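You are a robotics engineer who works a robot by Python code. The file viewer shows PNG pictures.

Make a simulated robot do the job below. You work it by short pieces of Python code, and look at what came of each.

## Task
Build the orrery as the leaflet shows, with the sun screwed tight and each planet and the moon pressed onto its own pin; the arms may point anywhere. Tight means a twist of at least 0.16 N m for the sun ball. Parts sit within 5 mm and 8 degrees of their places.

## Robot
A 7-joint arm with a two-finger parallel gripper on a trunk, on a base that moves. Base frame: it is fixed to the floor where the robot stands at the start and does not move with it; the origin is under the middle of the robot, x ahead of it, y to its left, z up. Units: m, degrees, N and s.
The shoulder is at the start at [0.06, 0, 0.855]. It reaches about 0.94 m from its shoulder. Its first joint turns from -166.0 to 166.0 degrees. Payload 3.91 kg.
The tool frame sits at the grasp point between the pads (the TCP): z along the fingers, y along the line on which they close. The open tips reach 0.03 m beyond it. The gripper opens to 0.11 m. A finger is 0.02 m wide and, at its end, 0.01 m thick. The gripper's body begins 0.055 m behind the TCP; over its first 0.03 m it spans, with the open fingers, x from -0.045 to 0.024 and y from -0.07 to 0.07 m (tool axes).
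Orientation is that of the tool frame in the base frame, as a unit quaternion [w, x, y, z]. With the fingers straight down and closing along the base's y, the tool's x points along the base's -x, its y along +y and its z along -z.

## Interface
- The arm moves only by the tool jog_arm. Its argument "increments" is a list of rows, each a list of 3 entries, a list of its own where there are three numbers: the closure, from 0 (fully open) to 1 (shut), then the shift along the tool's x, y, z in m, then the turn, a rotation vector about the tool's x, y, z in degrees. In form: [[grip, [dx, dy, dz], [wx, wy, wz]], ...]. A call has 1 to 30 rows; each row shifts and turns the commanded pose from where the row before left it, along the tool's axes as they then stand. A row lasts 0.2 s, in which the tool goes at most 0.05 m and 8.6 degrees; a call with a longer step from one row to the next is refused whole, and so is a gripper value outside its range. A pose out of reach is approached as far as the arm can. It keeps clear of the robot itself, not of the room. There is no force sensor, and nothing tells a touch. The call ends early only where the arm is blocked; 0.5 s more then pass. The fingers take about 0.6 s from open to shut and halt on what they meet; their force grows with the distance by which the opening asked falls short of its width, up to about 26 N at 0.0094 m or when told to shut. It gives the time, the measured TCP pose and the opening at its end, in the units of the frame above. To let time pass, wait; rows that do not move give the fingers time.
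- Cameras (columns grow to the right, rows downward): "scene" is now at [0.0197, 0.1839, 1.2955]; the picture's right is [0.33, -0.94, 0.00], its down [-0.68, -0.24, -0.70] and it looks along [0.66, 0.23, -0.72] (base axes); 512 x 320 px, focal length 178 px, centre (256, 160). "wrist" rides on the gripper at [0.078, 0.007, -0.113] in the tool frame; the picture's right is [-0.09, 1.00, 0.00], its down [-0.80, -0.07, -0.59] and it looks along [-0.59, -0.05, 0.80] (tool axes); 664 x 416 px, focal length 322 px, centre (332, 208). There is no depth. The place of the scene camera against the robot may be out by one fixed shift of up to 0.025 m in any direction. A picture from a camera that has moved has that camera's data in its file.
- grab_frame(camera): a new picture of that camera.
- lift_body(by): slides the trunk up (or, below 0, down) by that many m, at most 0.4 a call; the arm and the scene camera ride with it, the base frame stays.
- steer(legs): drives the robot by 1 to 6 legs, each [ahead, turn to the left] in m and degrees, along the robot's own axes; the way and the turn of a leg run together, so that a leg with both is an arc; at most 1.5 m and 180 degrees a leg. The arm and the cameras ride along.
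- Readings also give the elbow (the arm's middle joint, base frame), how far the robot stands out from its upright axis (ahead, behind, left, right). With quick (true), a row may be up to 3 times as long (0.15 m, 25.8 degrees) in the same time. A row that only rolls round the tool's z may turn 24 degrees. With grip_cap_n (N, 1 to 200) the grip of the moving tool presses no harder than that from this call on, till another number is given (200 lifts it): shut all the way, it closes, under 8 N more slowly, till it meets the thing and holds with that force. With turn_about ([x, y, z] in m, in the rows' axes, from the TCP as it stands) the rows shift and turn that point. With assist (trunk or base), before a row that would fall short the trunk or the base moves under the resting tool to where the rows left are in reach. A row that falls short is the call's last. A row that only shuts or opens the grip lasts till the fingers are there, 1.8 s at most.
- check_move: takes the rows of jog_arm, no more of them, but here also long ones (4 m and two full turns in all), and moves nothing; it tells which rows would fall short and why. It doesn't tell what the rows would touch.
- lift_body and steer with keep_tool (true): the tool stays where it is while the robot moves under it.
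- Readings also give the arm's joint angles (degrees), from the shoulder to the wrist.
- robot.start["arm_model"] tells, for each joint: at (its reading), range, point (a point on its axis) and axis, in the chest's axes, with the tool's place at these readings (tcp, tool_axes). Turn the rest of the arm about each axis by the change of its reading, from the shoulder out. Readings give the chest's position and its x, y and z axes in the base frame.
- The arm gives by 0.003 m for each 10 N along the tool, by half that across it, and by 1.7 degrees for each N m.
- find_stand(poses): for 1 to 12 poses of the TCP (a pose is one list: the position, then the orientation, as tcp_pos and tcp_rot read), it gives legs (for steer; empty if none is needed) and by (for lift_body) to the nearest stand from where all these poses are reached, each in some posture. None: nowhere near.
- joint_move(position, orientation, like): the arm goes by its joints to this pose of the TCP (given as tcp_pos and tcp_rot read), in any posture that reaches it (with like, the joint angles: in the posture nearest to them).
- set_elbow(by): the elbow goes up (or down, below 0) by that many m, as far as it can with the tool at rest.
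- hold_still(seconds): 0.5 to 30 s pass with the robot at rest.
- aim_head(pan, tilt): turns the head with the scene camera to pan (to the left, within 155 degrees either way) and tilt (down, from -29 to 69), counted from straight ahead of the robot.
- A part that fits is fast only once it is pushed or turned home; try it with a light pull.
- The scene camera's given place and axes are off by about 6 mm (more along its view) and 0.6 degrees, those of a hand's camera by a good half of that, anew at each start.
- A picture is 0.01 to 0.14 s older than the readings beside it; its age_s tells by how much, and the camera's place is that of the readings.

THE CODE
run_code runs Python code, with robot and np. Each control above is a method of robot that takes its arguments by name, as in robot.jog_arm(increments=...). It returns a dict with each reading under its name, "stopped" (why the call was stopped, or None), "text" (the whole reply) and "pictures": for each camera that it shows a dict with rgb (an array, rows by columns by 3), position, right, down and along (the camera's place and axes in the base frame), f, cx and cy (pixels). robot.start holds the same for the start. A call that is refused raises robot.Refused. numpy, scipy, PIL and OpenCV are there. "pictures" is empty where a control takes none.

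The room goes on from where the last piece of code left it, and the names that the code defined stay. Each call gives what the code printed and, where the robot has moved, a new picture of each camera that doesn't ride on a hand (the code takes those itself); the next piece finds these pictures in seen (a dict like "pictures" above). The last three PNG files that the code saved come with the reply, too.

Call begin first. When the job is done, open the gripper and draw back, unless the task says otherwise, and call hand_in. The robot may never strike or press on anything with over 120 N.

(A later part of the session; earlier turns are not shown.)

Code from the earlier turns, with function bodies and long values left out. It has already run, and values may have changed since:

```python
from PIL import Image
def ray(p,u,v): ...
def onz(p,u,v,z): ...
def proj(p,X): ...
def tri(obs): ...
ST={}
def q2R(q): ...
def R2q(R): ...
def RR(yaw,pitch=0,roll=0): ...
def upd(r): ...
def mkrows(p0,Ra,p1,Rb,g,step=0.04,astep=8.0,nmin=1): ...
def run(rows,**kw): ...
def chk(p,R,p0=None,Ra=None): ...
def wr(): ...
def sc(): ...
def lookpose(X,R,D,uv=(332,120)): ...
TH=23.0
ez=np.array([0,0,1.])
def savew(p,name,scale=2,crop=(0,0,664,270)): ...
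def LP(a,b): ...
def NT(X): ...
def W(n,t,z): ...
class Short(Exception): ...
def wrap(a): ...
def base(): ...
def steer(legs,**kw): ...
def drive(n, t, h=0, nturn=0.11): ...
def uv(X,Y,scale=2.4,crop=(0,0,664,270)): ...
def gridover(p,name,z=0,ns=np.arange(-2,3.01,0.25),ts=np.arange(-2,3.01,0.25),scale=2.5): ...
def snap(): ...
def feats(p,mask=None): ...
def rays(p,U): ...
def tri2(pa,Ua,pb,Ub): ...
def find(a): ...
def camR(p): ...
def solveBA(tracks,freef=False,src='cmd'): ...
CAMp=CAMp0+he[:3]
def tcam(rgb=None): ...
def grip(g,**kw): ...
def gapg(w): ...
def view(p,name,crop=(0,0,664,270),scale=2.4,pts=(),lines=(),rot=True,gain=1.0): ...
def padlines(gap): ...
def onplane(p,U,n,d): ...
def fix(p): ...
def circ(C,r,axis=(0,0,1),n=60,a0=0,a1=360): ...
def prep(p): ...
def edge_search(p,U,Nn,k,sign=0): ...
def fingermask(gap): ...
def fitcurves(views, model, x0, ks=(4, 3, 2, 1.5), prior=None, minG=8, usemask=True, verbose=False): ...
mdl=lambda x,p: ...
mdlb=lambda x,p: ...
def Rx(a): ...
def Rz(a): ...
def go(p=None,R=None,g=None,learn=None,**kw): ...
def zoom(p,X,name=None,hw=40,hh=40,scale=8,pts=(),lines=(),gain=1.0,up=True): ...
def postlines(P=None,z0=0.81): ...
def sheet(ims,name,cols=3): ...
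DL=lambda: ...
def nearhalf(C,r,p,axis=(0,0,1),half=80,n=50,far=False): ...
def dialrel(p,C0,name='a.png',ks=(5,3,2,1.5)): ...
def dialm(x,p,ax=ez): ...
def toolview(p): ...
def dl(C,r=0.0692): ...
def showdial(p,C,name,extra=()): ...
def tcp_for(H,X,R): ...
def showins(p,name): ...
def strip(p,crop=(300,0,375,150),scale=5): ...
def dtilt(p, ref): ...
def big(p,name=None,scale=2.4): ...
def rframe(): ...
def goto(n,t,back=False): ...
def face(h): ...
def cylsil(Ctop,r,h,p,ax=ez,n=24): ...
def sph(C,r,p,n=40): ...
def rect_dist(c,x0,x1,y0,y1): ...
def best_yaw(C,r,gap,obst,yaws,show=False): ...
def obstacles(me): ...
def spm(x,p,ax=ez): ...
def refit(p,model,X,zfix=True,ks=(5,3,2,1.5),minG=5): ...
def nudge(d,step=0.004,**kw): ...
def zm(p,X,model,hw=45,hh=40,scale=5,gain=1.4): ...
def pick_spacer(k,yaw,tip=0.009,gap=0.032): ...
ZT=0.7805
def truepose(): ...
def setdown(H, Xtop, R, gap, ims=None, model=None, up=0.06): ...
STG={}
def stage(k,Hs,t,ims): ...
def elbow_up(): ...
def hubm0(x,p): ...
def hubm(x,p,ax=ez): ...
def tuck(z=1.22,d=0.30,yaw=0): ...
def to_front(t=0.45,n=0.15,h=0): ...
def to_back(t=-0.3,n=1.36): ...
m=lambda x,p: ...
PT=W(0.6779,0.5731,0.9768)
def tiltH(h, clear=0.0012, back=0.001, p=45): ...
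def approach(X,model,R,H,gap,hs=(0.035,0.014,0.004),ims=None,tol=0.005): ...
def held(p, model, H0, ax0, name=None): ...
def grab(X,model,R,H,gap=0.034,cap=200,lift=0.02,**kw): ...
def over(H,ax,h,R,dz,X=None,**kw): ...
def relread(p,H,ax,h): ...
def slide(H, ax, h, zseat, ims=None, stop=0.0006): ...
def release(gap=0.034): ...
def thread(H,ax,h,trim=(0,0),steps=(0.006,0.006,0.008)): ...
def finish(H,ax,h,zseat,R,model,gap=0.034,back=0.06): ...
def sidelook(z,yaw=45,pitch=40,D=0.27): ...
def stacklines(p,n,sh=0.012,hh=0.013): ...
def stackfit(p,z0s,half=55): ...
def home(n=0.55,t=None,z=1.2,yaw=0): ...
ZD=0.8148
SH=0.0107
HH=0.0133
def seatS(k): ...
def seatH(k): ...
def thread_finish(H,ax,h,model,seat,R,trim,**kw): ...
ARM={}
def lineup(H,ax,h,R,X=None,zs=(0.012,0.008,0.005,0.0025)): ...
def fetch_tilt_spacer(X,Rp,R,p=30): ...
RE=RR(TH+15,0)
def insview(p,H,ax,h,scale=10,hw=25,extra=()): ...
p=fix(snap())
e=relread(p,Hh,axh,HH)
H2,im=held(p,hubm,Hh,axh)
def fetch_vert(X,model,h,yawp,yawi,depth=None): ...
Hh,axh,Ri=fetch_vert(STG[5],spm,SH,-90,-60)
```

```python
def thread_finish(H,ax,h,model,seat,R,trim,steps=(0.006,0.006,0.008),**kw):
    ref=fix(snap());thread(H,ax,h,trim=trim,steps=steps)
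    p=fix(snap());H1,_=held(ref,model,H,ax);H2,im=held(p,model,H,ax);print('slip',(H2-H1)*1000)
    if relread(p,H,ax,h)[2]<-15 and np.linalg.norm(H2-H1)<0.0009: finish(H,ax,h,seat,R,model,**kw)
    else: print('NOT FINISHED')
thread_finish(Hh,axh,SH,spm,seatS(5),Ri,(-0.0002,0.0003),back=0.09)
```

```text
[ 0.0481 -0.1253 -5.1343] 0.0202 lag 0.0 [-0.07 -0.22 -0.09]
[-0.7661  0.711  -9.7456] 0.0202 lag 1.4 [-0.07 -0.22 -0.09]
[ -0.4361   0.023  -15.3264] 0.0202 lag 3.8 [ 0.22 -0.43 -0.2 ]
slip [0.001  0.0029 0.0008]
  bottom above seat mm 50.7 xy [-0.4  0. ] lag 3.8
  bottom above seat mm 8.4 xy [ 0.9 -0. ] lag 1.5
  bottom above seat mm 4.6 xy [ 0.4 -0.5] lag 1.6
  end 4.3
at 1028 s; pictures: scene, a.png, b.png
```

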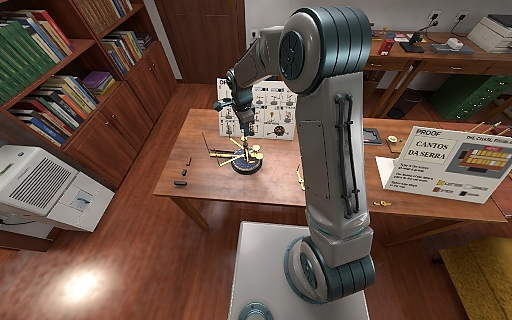

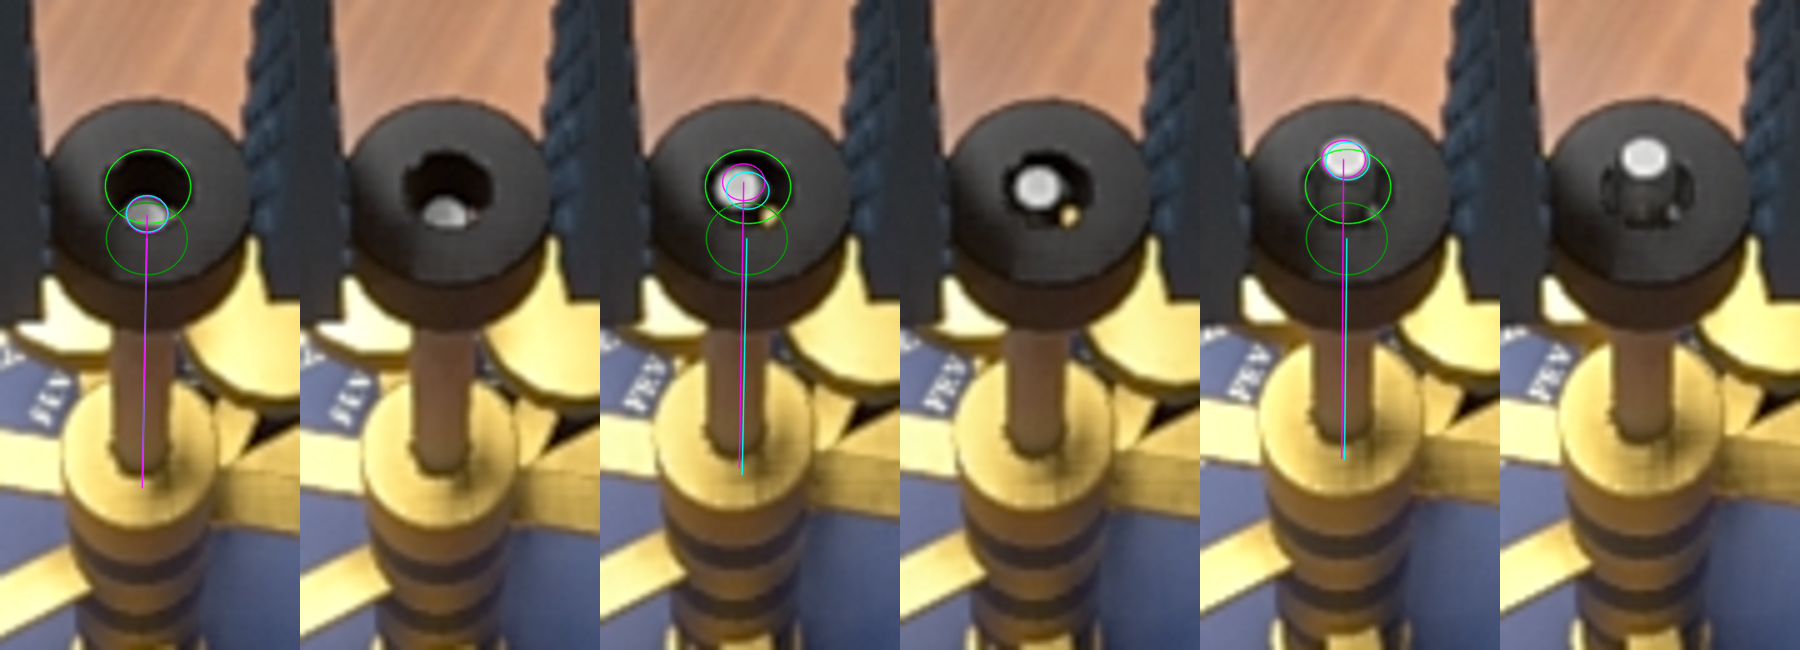

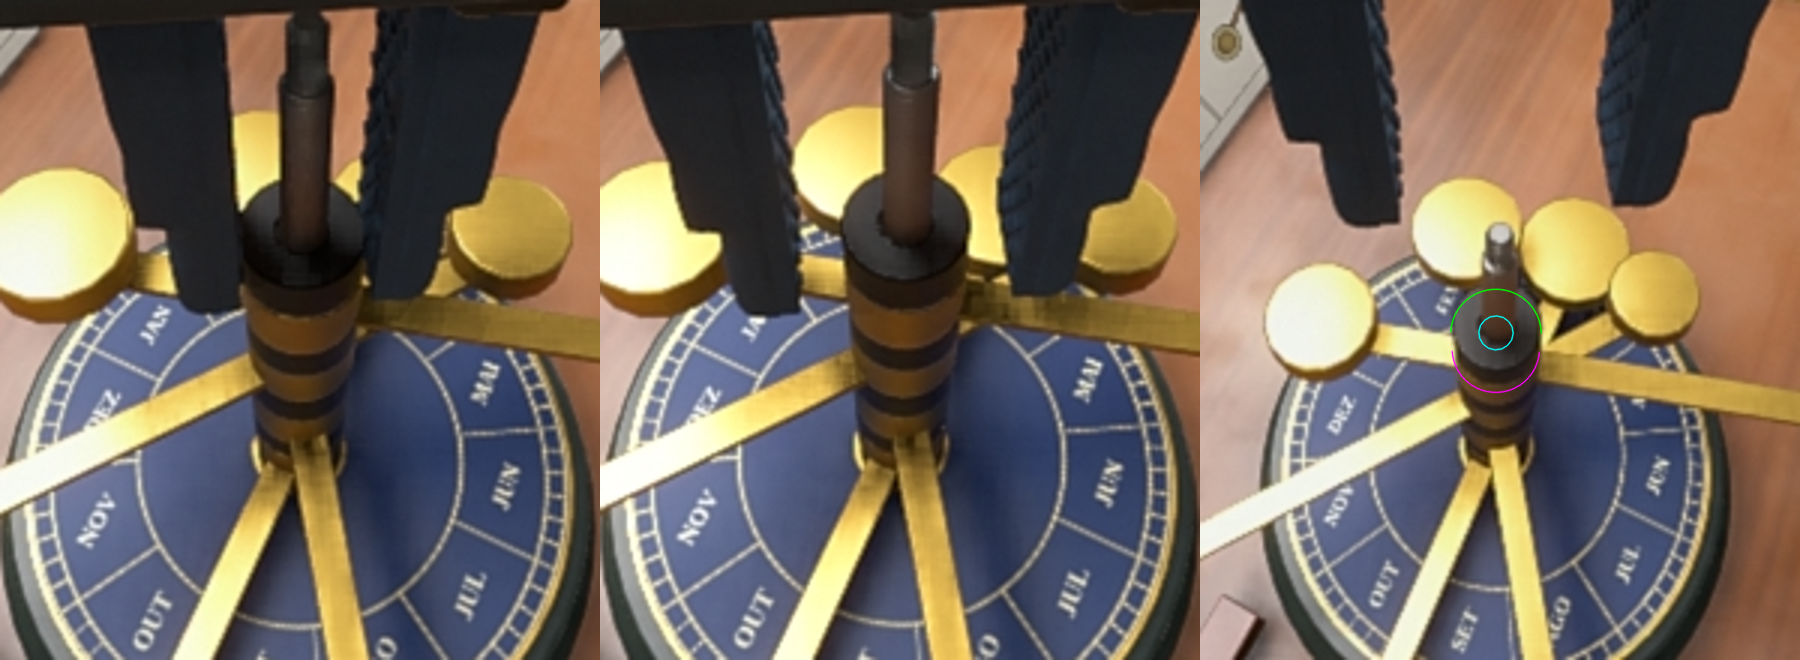

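```python
SH=0.011;HH=0.0138
def seatS(k): return ZD+0.025*(k-1)
def seatH(k): return ZD+0.025*(k-1)+SH
A=ARM['venus']
Hh,axh,Ri=fetch_vert(A['X'],hubm,HH,A['az'],-30)
```

```text
[12.6, 31.7, 9.3, 131.1, -15.4, 18.2, -3.6]
grasp error (n,t,z mm) [-1.  -0.1  1.4]
gap 0.0204 held at [ 0.0011 -0.0002  0.0161] shift mm [ 0.1 -0.2  0.1]
read offset [-0.1861  0.2881  2.2424]
slip [-0.1397  0.0488 -0.0798] [-17.3, 35.4, 15.0, 98.3, -11.9, 48.1, 67.5]
at 1051 s; pictures: scene, b.png, a.png
```

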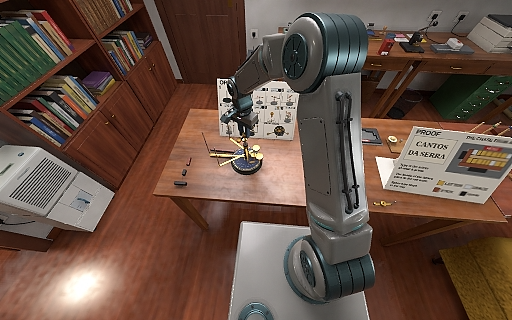

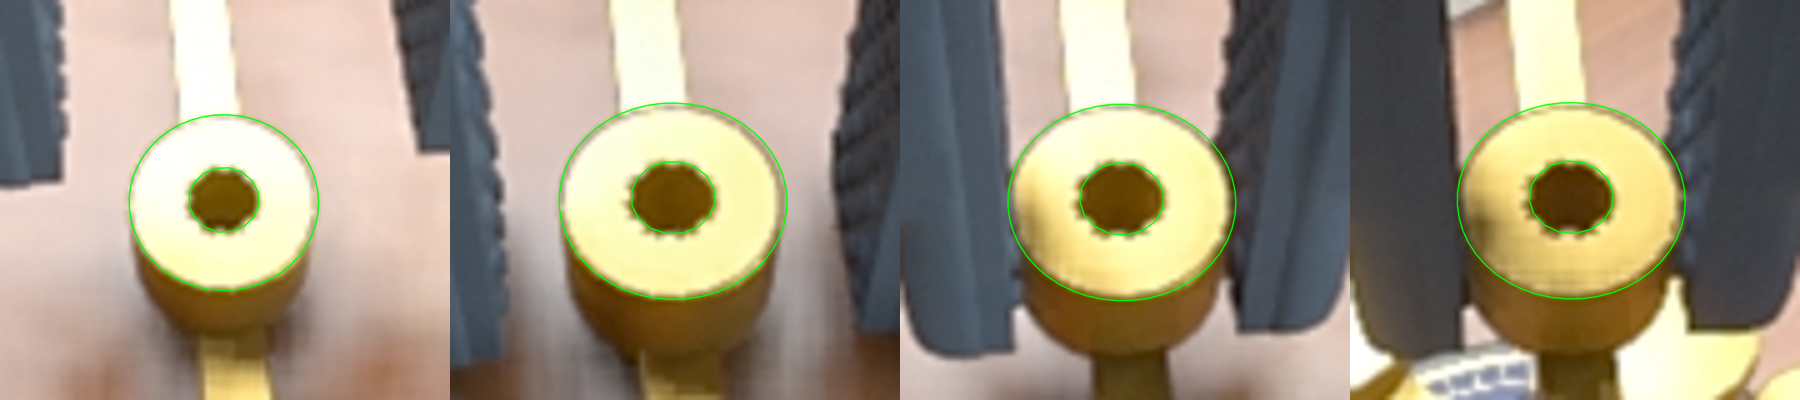

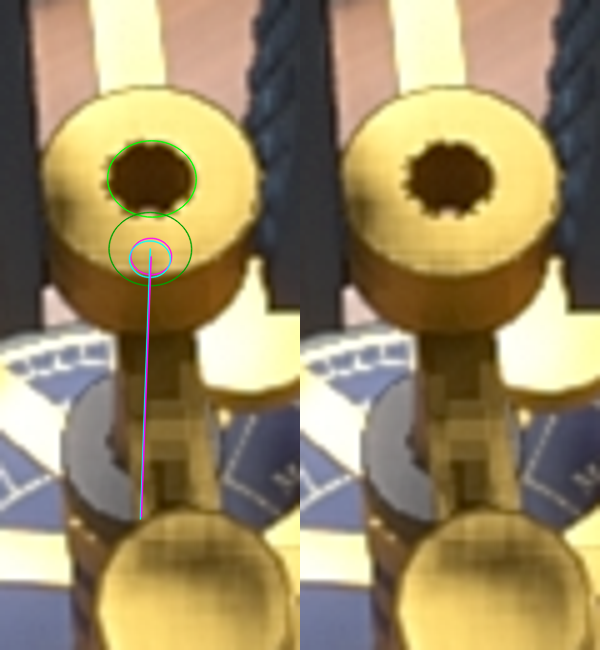

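```python
thread_finish(Hh,axh,HH,hubm,seatH(5),Ri,(0,0),back=0.09)
```

```text
[-1.0879 -1.2097 -3.8756] 0.0204 lag -1.0 [-0.35 -0.09  0.  ]
[ -1.1744   0.7662 -10.1448] 0.0204 lag -1.3 [-0.35 -0.09  0.  ]
[ -0.5406   0.6478 -17.2232] 0.0204 lag -0.4 [-0.24 -0.21  0.  ]
slip [-0.0283  0.0042 -0.0165]
  bottom above seat mm 33.8 xy [-0.5  0.6] lag -0.4
  bottom above seat mm 5.5 xy [-0.3 -0.6] lag 0.5
  end 1.5
at 1062 s; pictures: scene, a.png, b.png
```

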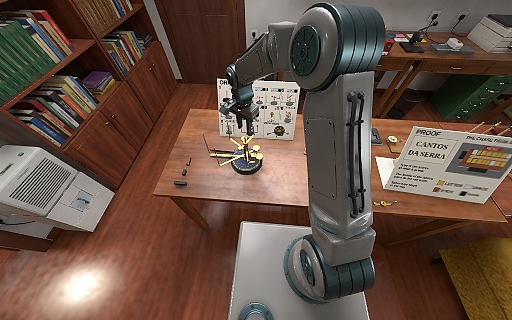

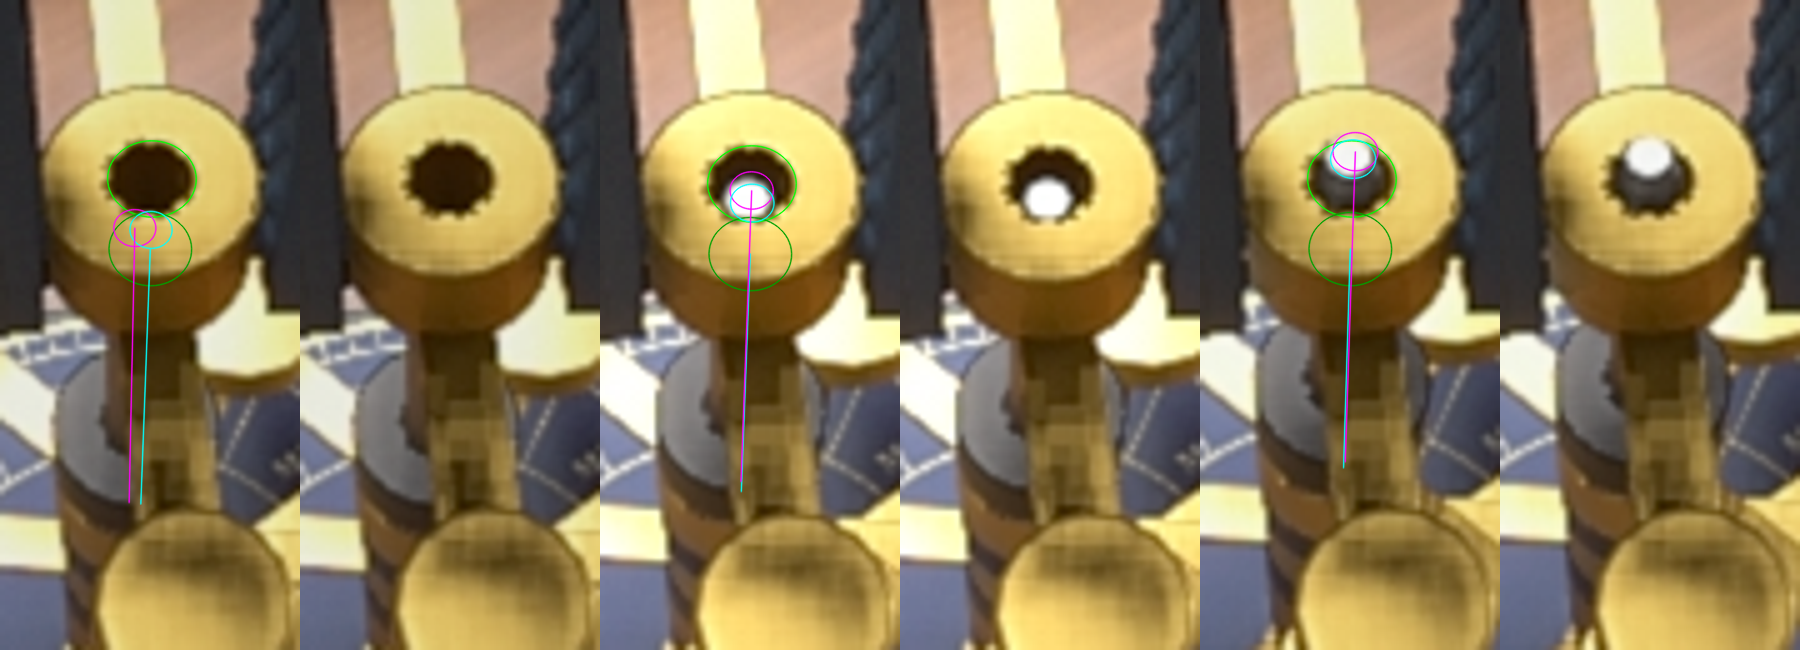

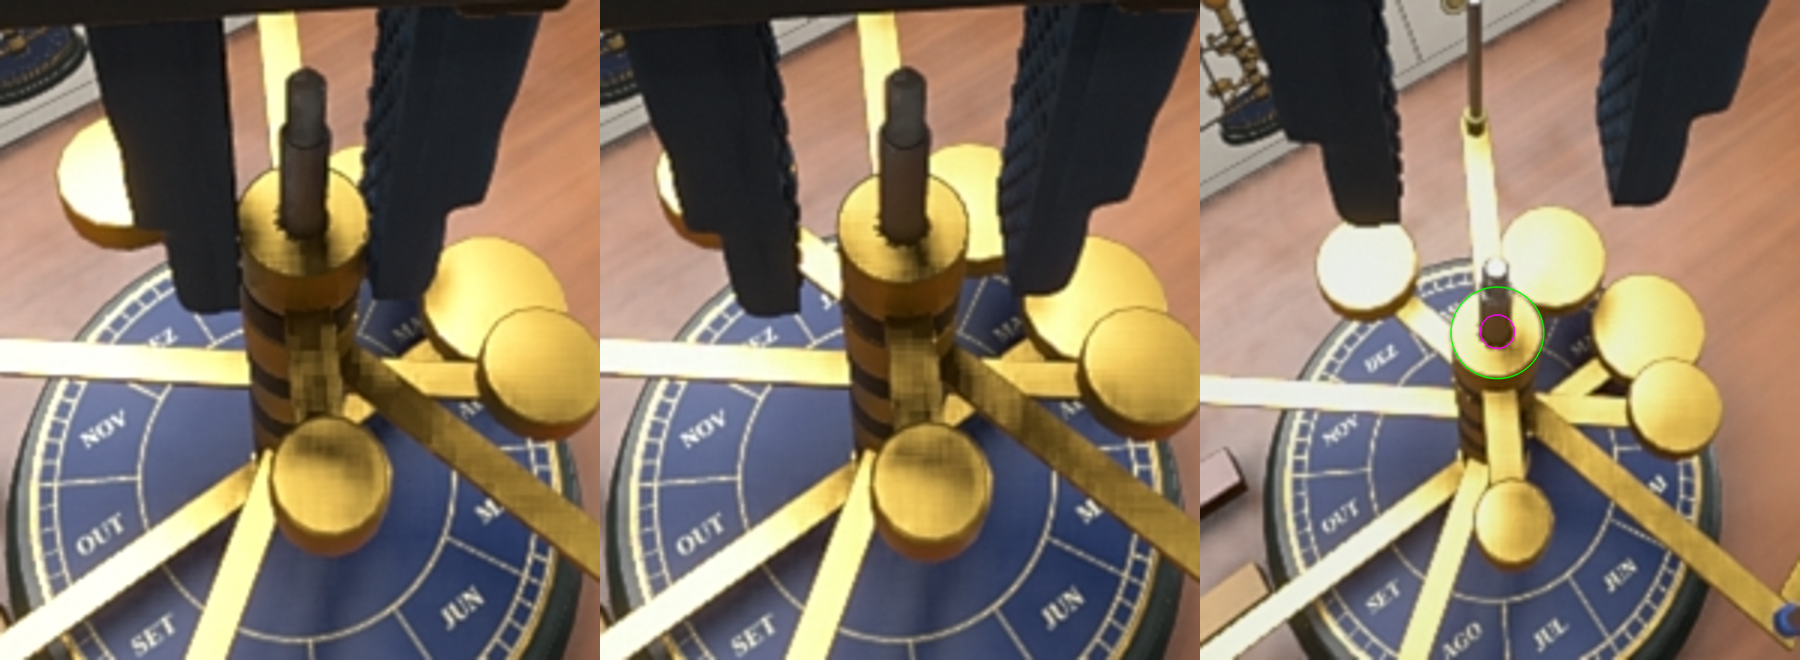

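```python
Hh,axh,Ri=fetch_vert(STG[4],spm,SH,-30,-30)
```

```text
[33.9, 44.4, 5.6, 100.2, -6.7, 35.7, 5.3]
grasp error (n,t,z mm) [ 0.5 -0.6 -0.2]
gap 0.0206 held at [-0.0006 -0.0002  0.0206] shift mm [ 0.2 -0.2  0.1]
read offset [-1.3197 -1.5867  2.2711]
slip [0.0149 0.0388 0.0114] [-16.5, 34.9, 16.0, 98.9, -12.2, 47.9, 67.7]
at 1086 s; pictures: scene, b.png, a.png
```

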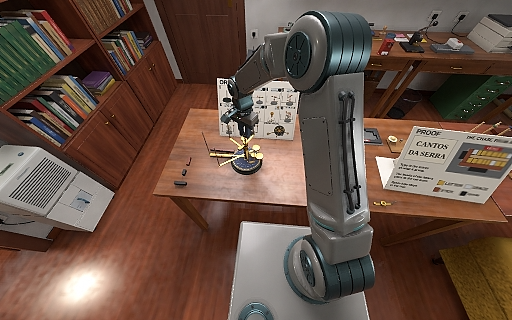

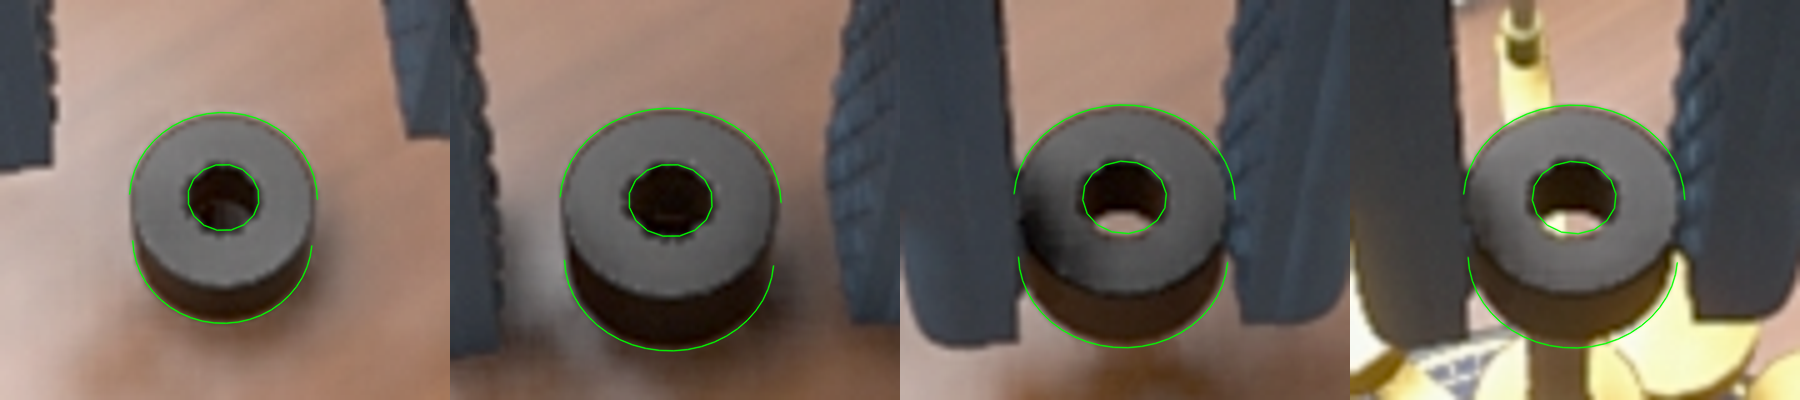

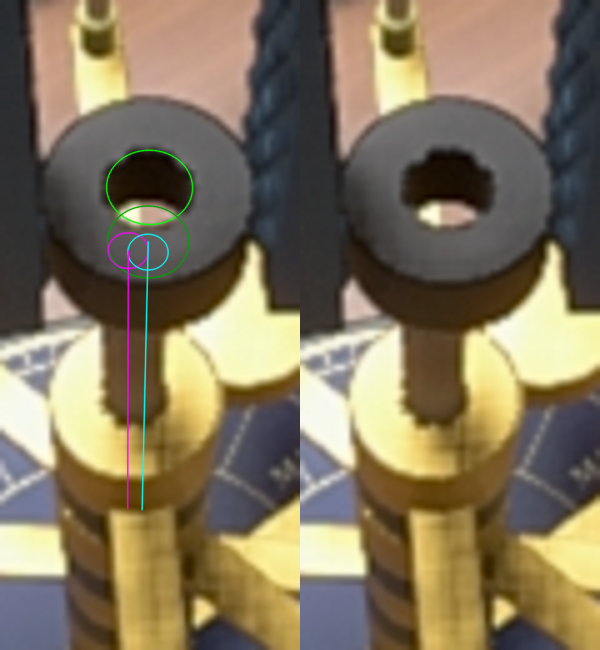

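```python
nudge([0,0,0.004],step=0.002)
def postlat(p):
    # lateral (tool y) place of the hub below against the camera, by its left and right silhouette
    C=np.r_[PT[:2],seatS(6)]
    m=lambda x,q:[(nearhalf(C+np.array([x[0],x[1],0]),0.0108,q,half=100,n=40),0)]
    x=fitcurves([p],m,[0,0],ks=(4,2,1.2))
    true=p['P']-np.r_[x,0]
    return true
def trial(d,rows=1,label=''):
    d=np.array(d,float)
    rr=mkrows(ST['cp'],ST['cR'],ST['cp']+d,ST['cR'],ST['g'],step=1,nmin=rows);run(rr);ST['cp']=ST['cp']+d
    p=fix(snap());t=postlat(p);Rr=ST['cR']
    print(label,(Rr.T@d*1000).round(1),'vis err',(Rr.T@(t-ST['cp'])*1000).round(2)[:2],'read err',(Rr.T@(p['P']-ST['cp'])*1000).round(2),'t',ST['r']['time_s'],ST['q'])
for i in range(2): trial([0,0,0])
for i in range(3): trial([0,0,0.001])
for i in range(3): trial([0,0,-0.001])
yv=ST['cR'][:,1]
for i in range(4): trial(yv*0.0004)
for i in range(4): trial(-yv*0.0004)
trial([0,0,0.004],rows=8);trial([0,0,-0.004],rows=8);trial([0,0,0.004],rows=1);trial([0,0,-0.004],rows=1)
```

```text
[0. 0. 0.] vis err [ 1.52 -1.06] read err [ 1.63 -1.22  1.3 ] t 1087.2 [-16.5, 34.7, 16.0, 98.7, -12.1, 48.3, 67.7]
 [0. 0. 0.] vis err [ 1.49 -1.06] read err [ 1.58 -1.21  1.35] t 1087.5 [-16.5, 34.7, 16.0, 98.7, -12.1, 48.3, 67.7]
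 [ 0.  0. -1.] vis err [ 1.7 -0.9] read err [ 1.15 -1.43  1.25] t 1088.0 [-16.5, 34.6, 16.0, 98.6, -12.1, 48.4, 67.7]
 [ 0.  0. -1.] vis err [ 1.78 -0.8 ] read err [ 1.12 -1.14  0.14] t 1088.5 [-16.5, 34.5, 16.1, 98.5, -12.0, 48.7, 67.6]
 [ 0.  0. -1.] vis err [ 1.58 -0.6 ] read err [ 1.13 -1.02  0.74] t 1089.0 [-16.5, 34.4, 16.1, 98.4, -12.0, 48.8, 67.6]
 [0. 0. 1.] vis err [ 1.91 -0.38] read err [ 1.63 -0.64  0.05] t 1089.5 [-16.5, 34.5, 16.1, 98.4, -12.0, 48.7, 67.7]
 [0. 0. 1.] vis err [ 1.91 -0.11] read err [ 1.74 -0.79  0.46] t 1090.0 [-16.6, 34.6, 16.0, 98.5, -12.1, 48.6, 67.7]
 [0. 0. 1.] vis err [ 2.21 -1.21] read err [ 1.93 -1.46  1.09] t 1090.5 [-16.5, 34.6, 16.0, 98.8, -12.1, 48.3, 67.7]
 [0.  0.4 0. ] vis err [ 2.   -1.76] read err [ 1.82 -1.96  0.99] t 1090.8 [-16.5, 34.6, 16.0, 98.8, -12.1, 48.3, 67.7]
 [0.  0.4 0. ] vis err [ 2.06 -2.13] read err [ 1.88 -2.32  0.99] t 1091.1 [-16.5, 34.6, 16.0, 98.8, -12.1, 48.3, 67.7]
 [0.  0.4 0. ] vis err [ 2.43 -1.67] read err [ 3.22 -1.85  1.5 ] t 1091.8 [-16.6, 34.7, 16.0, 98.7, -12.1, 48.3, 67.8]
 [0.  0.4 0. ] vis err [ 1.94 -1.74] read err [ 1.34 -2.06  0.32] t 1092.4 [-16.6, 34.7, 16.0, 98.5, -12.1, 48.4, 67.7]
 [-0.  -0.4  0. ] vis err [ 0.29 -1.48] read err [ 0.2  -1.57  3.04] t 1092.9 [-16.5, 34.9, 15.9, 98.4, -12.1, 48.3, 67.6]
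 [-0.  -0.4  0. ] vis err [ 0.32 -1.06] read err [ 0.34 -1.23  2.93] t 1093.1 [-16.5, 34.9, 15.9, 98.4, -12.1, 48.3, 67.6]
 [-0.  -0.4  0. ] vis err [ 2.   -1.02] read err [ 1.29 -1.26 -0.26] t 1093.7 [-16.6, 34.7, 15.9, 98.6, -12.1, 48.4, 67.7]
 [-0.  -0.4  0. ] vis err [ 1.73 -1.78] read err [ 2.2  -2.39  1.82] t 1094.1 [-16.5, 34.6, 15.9, 98.8, -12.1, 48.2, 67.6]
 [ 0.  0. -4.] vis err [ 1.36 -1.6 ] read err [ 1.39 -1.7   0.22] t 1096.0 [-16.4, 34.3, 16.0, 98.5, -11.9, 48.9, 67.5]
 [0. 0. 4.] vis err [ 0.61 -1.65] read err [-0.07 -0.98  0.79] t 1097.6 [-16.5, 34.6, 15.9, 98.6, -12.0, 48.4, 67.5]
 [ 0.  0. -4.] vis err [ 2.68 -0.98] read err [ 2.5  -1.    0.49] t 1098.2 [-16.6, 34.2, 16.0, 98.6, -11.8, 48.8, 67.6]
 [0. 0. 4.] vis err [1.46 0.23] read err [ 0.47 -0.12  0.88] t 1098.8 [-16.7, 34.8, 15.8, 98.4, -12.0, 48.5, 67.6]
at 1099 s; pictures: scene
```

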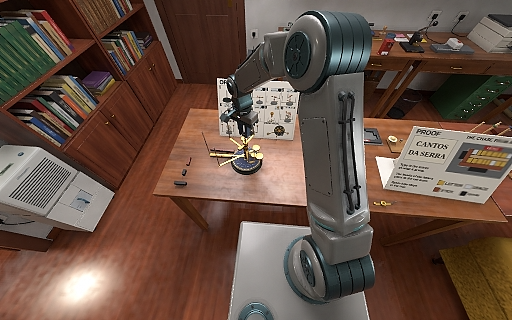

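```python
e=ST['cp']+ST['cR']@np.array([0.0015,-0.0013,0.0008])+ST['cR']@(Hh-axh*SH)-PT;print(NT(e)*1000)
nudge([-e[0],-e[1],-0.003],step=0.002);p=fix(snap());e=relread(p,Hh,axh,SH);print(e)
if np.hypot(*e[:2])<1.5: thread_finish(Hh,axh,SH,spm,seatS(6),Ri,(0,0),back=0.09)
```

```text
[-1.0243 -0.4636  5.7049]
[-0.4086  0.9532  3.32  ]
[-0.054  -1.4022 -2.7962] 0.0205 lag -0.3 [0. 0. 0.]
[  0.0699   0.0231 -10.0986] 0.0205 lag -1.6 [0. 0. 0.]
[  0.2553  -0.0948 -15.9419] 0.0205 lag 0.6 [0.24 0.1  0.12]
slip [ 0.0519 -0.0248  0.0289]
  bottom above seat mm 21.1 xy [ 0.3 -0.1] lag 0.6
  bottom above seat mm 4.7 xy [-0.1 -0.6] lag 0.6
  end 0.6
at 1109 s; pictures: scene, a.png, b.png
```

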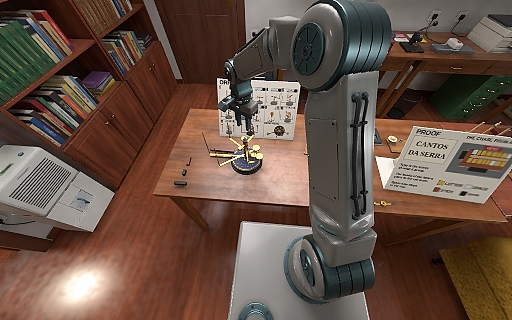

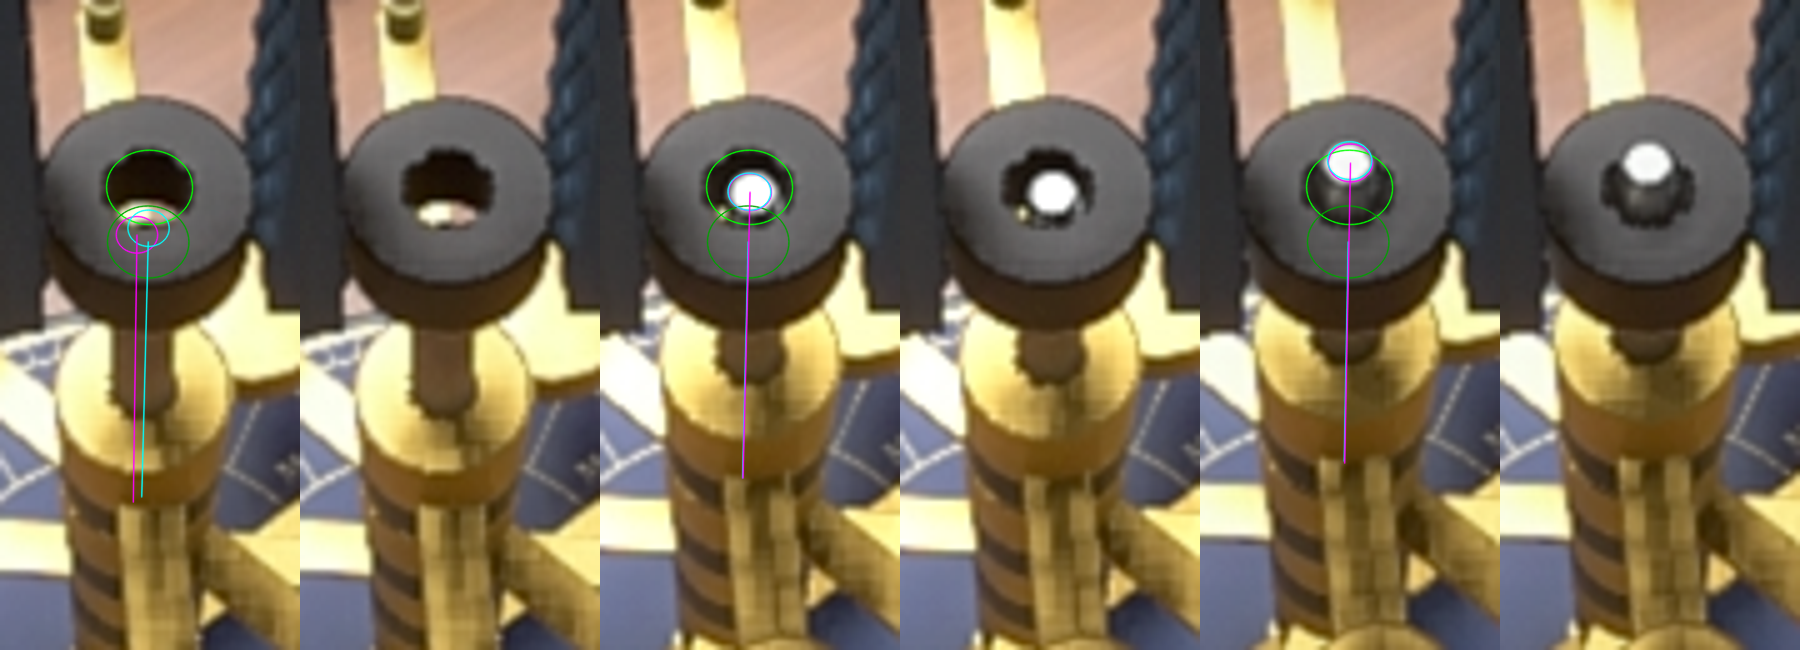

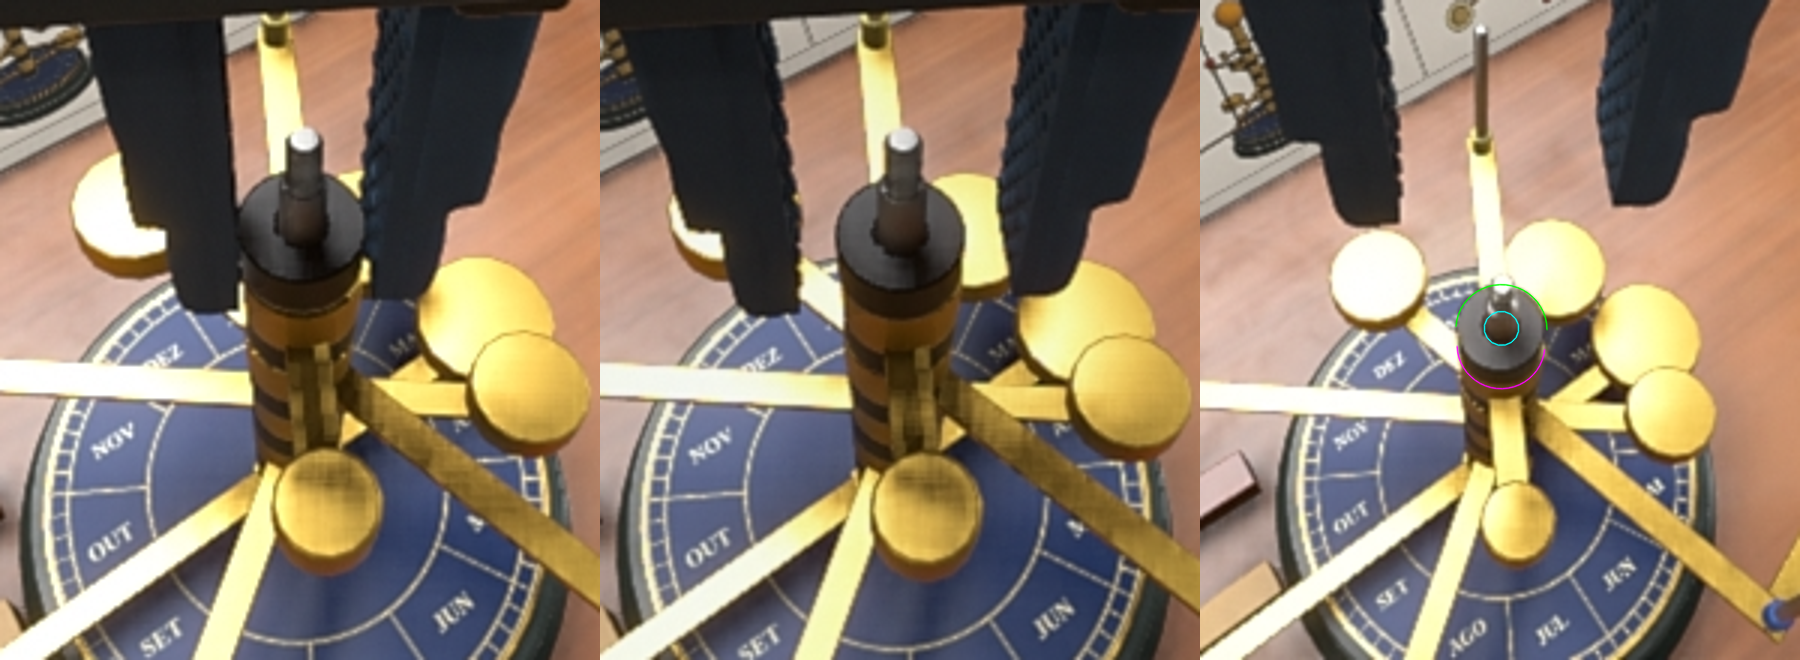

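```python
A=ARM['mercury']
go(W(0.55,0.3,1.10),RR(TH-50,0))
Hh,axh,Ri=fetch_vert(A['X'],hubm,HH,A['az'],-90)
```

```text
[44.6, 40.3, -10.8, 110.5, 13.8, 30.6, 19.4]
grasp error (n,t,z mm) [-0.1 -0.4 -0.8]
gap 0.0202 held at [-0.0002 -0.0001  0.0184] shift mm [ 0.2 -0.1  0.1]
read offset [-0.8235 -0.8819  4.0073]
slip [-0.0742  0.0087 -0.0436] [-25.0, 34.2, 4.5, 98.3, -3.5, 47.9, 121.2]
at 1135 s; pictures: scene, b.png, a.png
```

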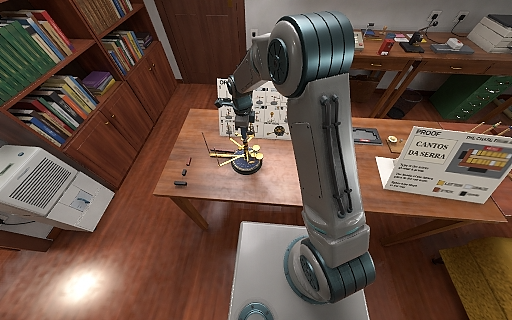

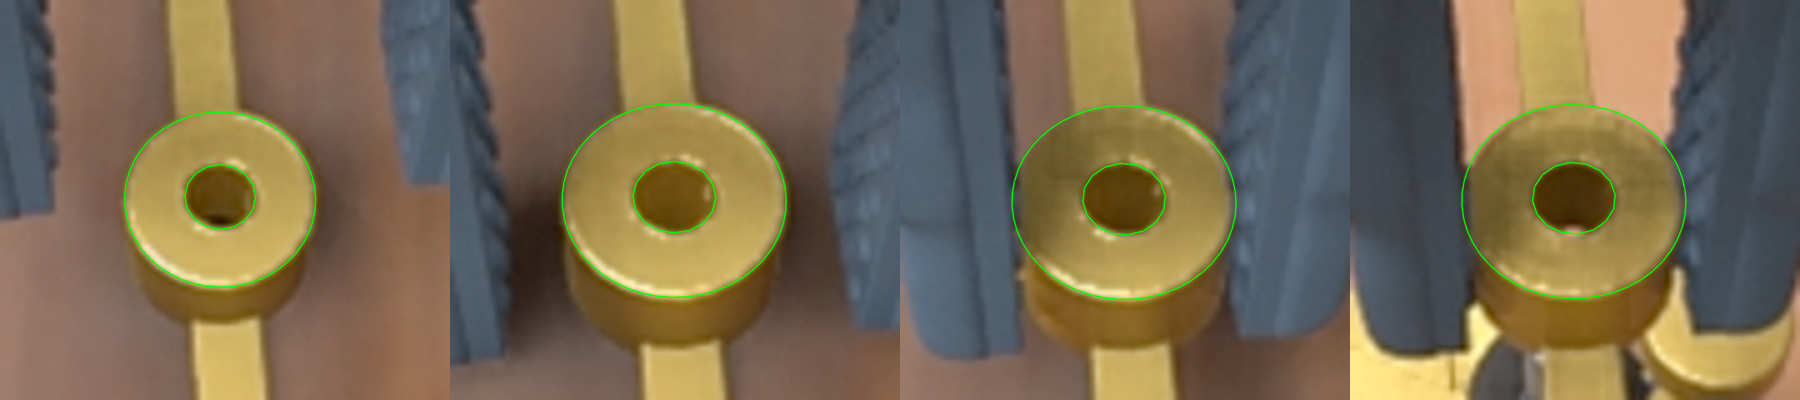

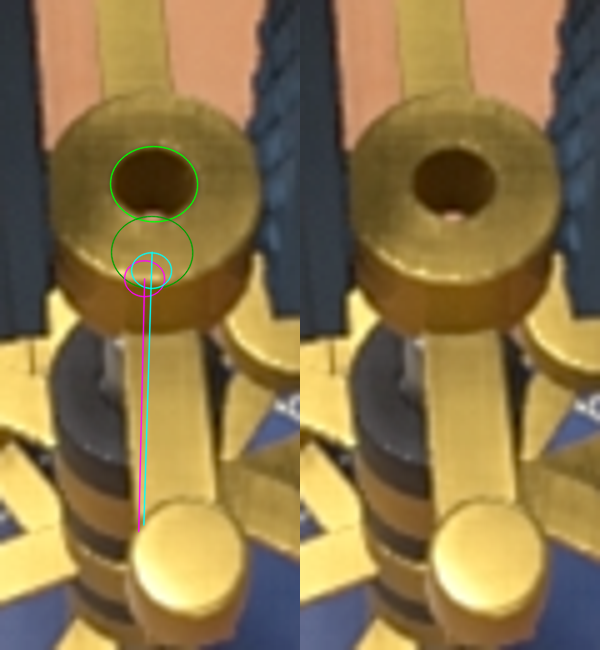

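```python
nudge(W(0.0009,0.0004,-0.001),step=0.002);p=fix(snap());e=relread(p,Hh,axh,HH);print(e)
if np.hypot(*e[:2])<1.5: thread_finish(Hh,axh,HH,hubm,seatH(6),Ri,(0,0),back=0.08)
```

```text
[ 0.5085 -0.0414  3.1666]
[ 0.7578  0.412  -2.1894] 0.0202 lag 0.7 [-0.19  0.13 -0.41]
[  1.174    0.321  -10.8198] 0.0202 lag -1.9 [-0.29  0.19 -0.41]
[  0.2913   0.1444 -17.7019] 0.0202 lag -0.8 [-0.19  0.13 -0.41]
slip [ 0.0067 -0.0029  0.0038]
  bottom above seat mm 8.3 xy [0.3 0.1] lag -0.8
  bottom above seat mm 5.8 xy [0.  0.4] lag 0.4
  end 2.0
at 1144 s; pictures: scene, a.png, b.png
```

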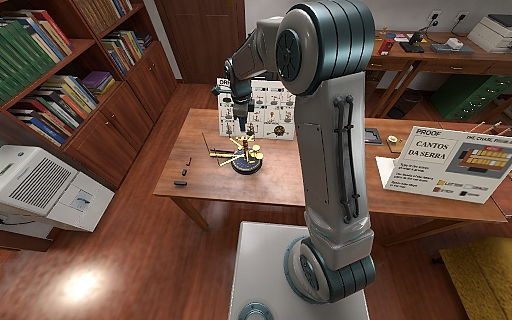

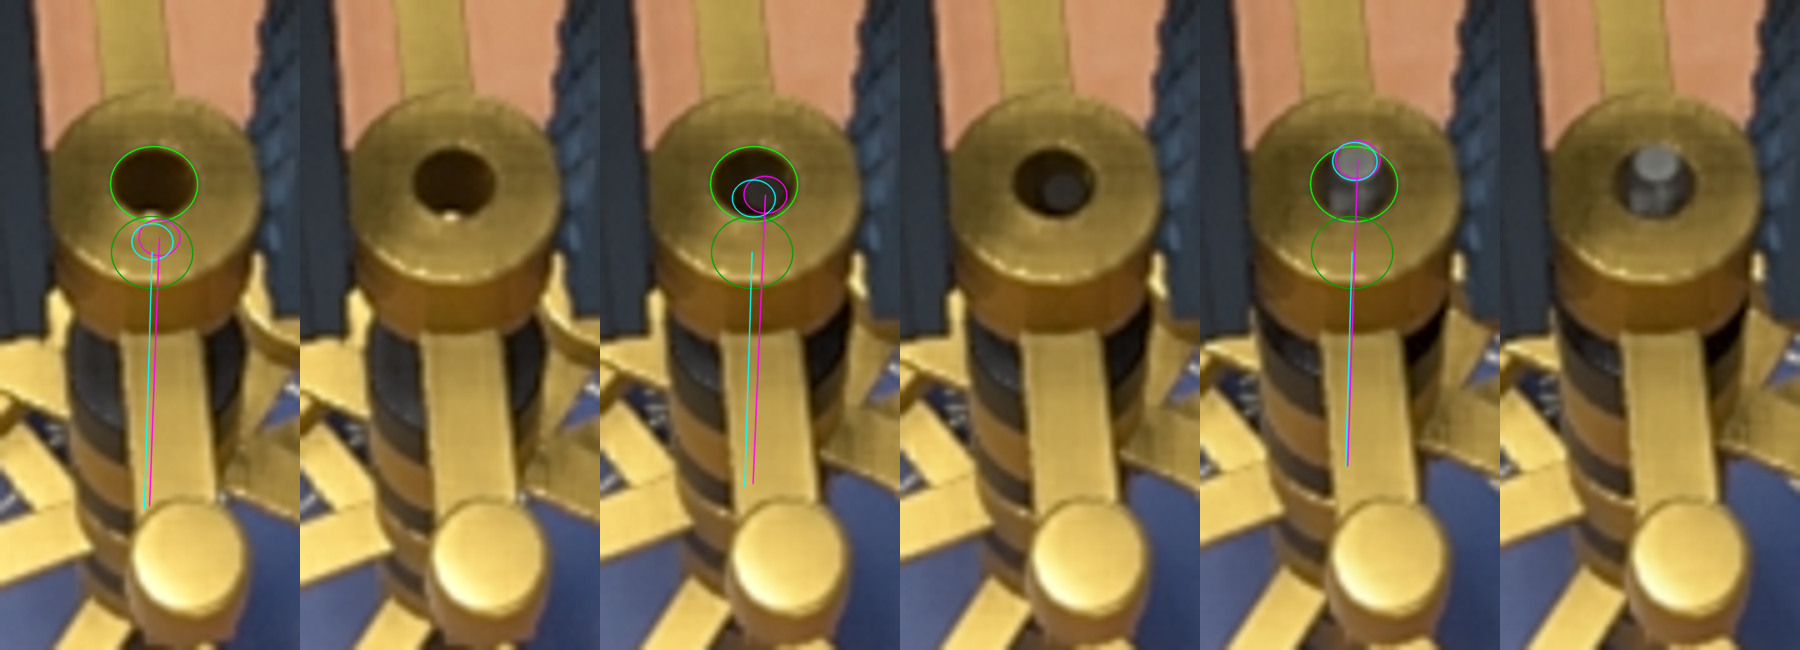

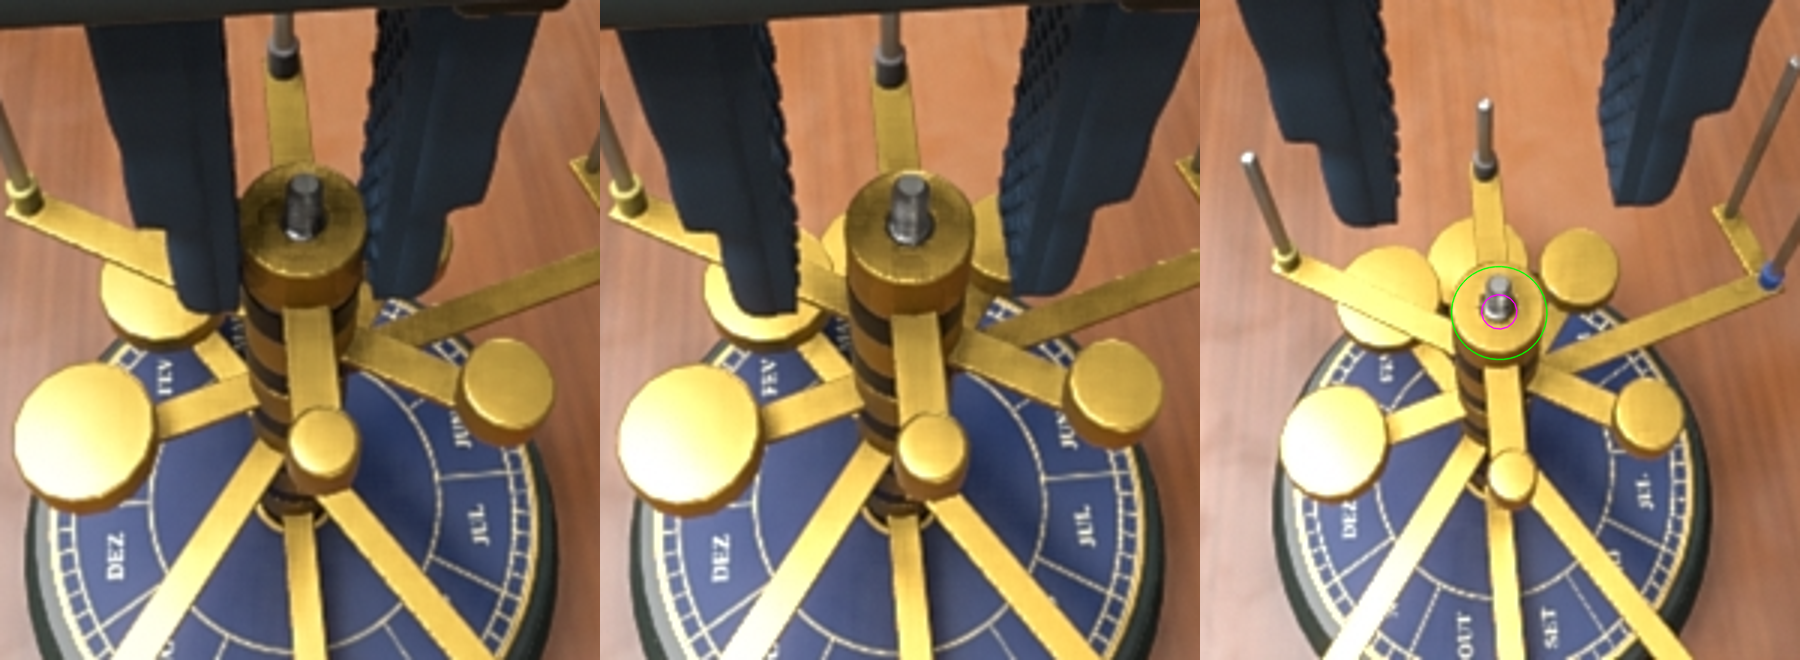

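```python
go(W(0.6,0.45,1.15),RR(TH-30,0),g=0);home(0.5,0.33,1.2)
drive(-0.12,0.50)
go(W(0.40,0.55,1.1),RR(TH,30))
R=RR(TH,62);P=lookpose(np.r_[PT[:2],0.90],R,0.33,uv=(332,125));print(NT(P),NT(P+R@CAMp))
go(P,R,step=0.02);p=fix(snap());SV=p;print(ST['q'])
view(p,'a.png')
L=[(nearhalf(np.r_[PT[:2],z],0.011,p,half=90),(0,255,0)) for k in range(1,7) for z in (seatS(k),seatH(k))]+[(nearhalf(np.r_[PT[:2],seatS(7)],0.011,p,half=90),(0,255,0))]
Image.fromarray(np.hstack([zoom(p,np.r_[PT[:2],0.90],hw=40,hh=100,scale=5,lines=l) for l in (L,())])).save('b.png')
```

```text
[-0.6, -13.0, 0.2, 126.6, 0.4, 66.2, 0.3] [0.5005 0.3289 1.2008]
base [-0.114  0.502  0.   ]
[0.4891 0.5785 0.9516] [0.3501 0.5874 0.9356]
[-53.1, 56.3, -47.0, 130.9, -1.3, -51.7, 43.8]
at 1168 s; pictures: scene, a.png, b.png
```

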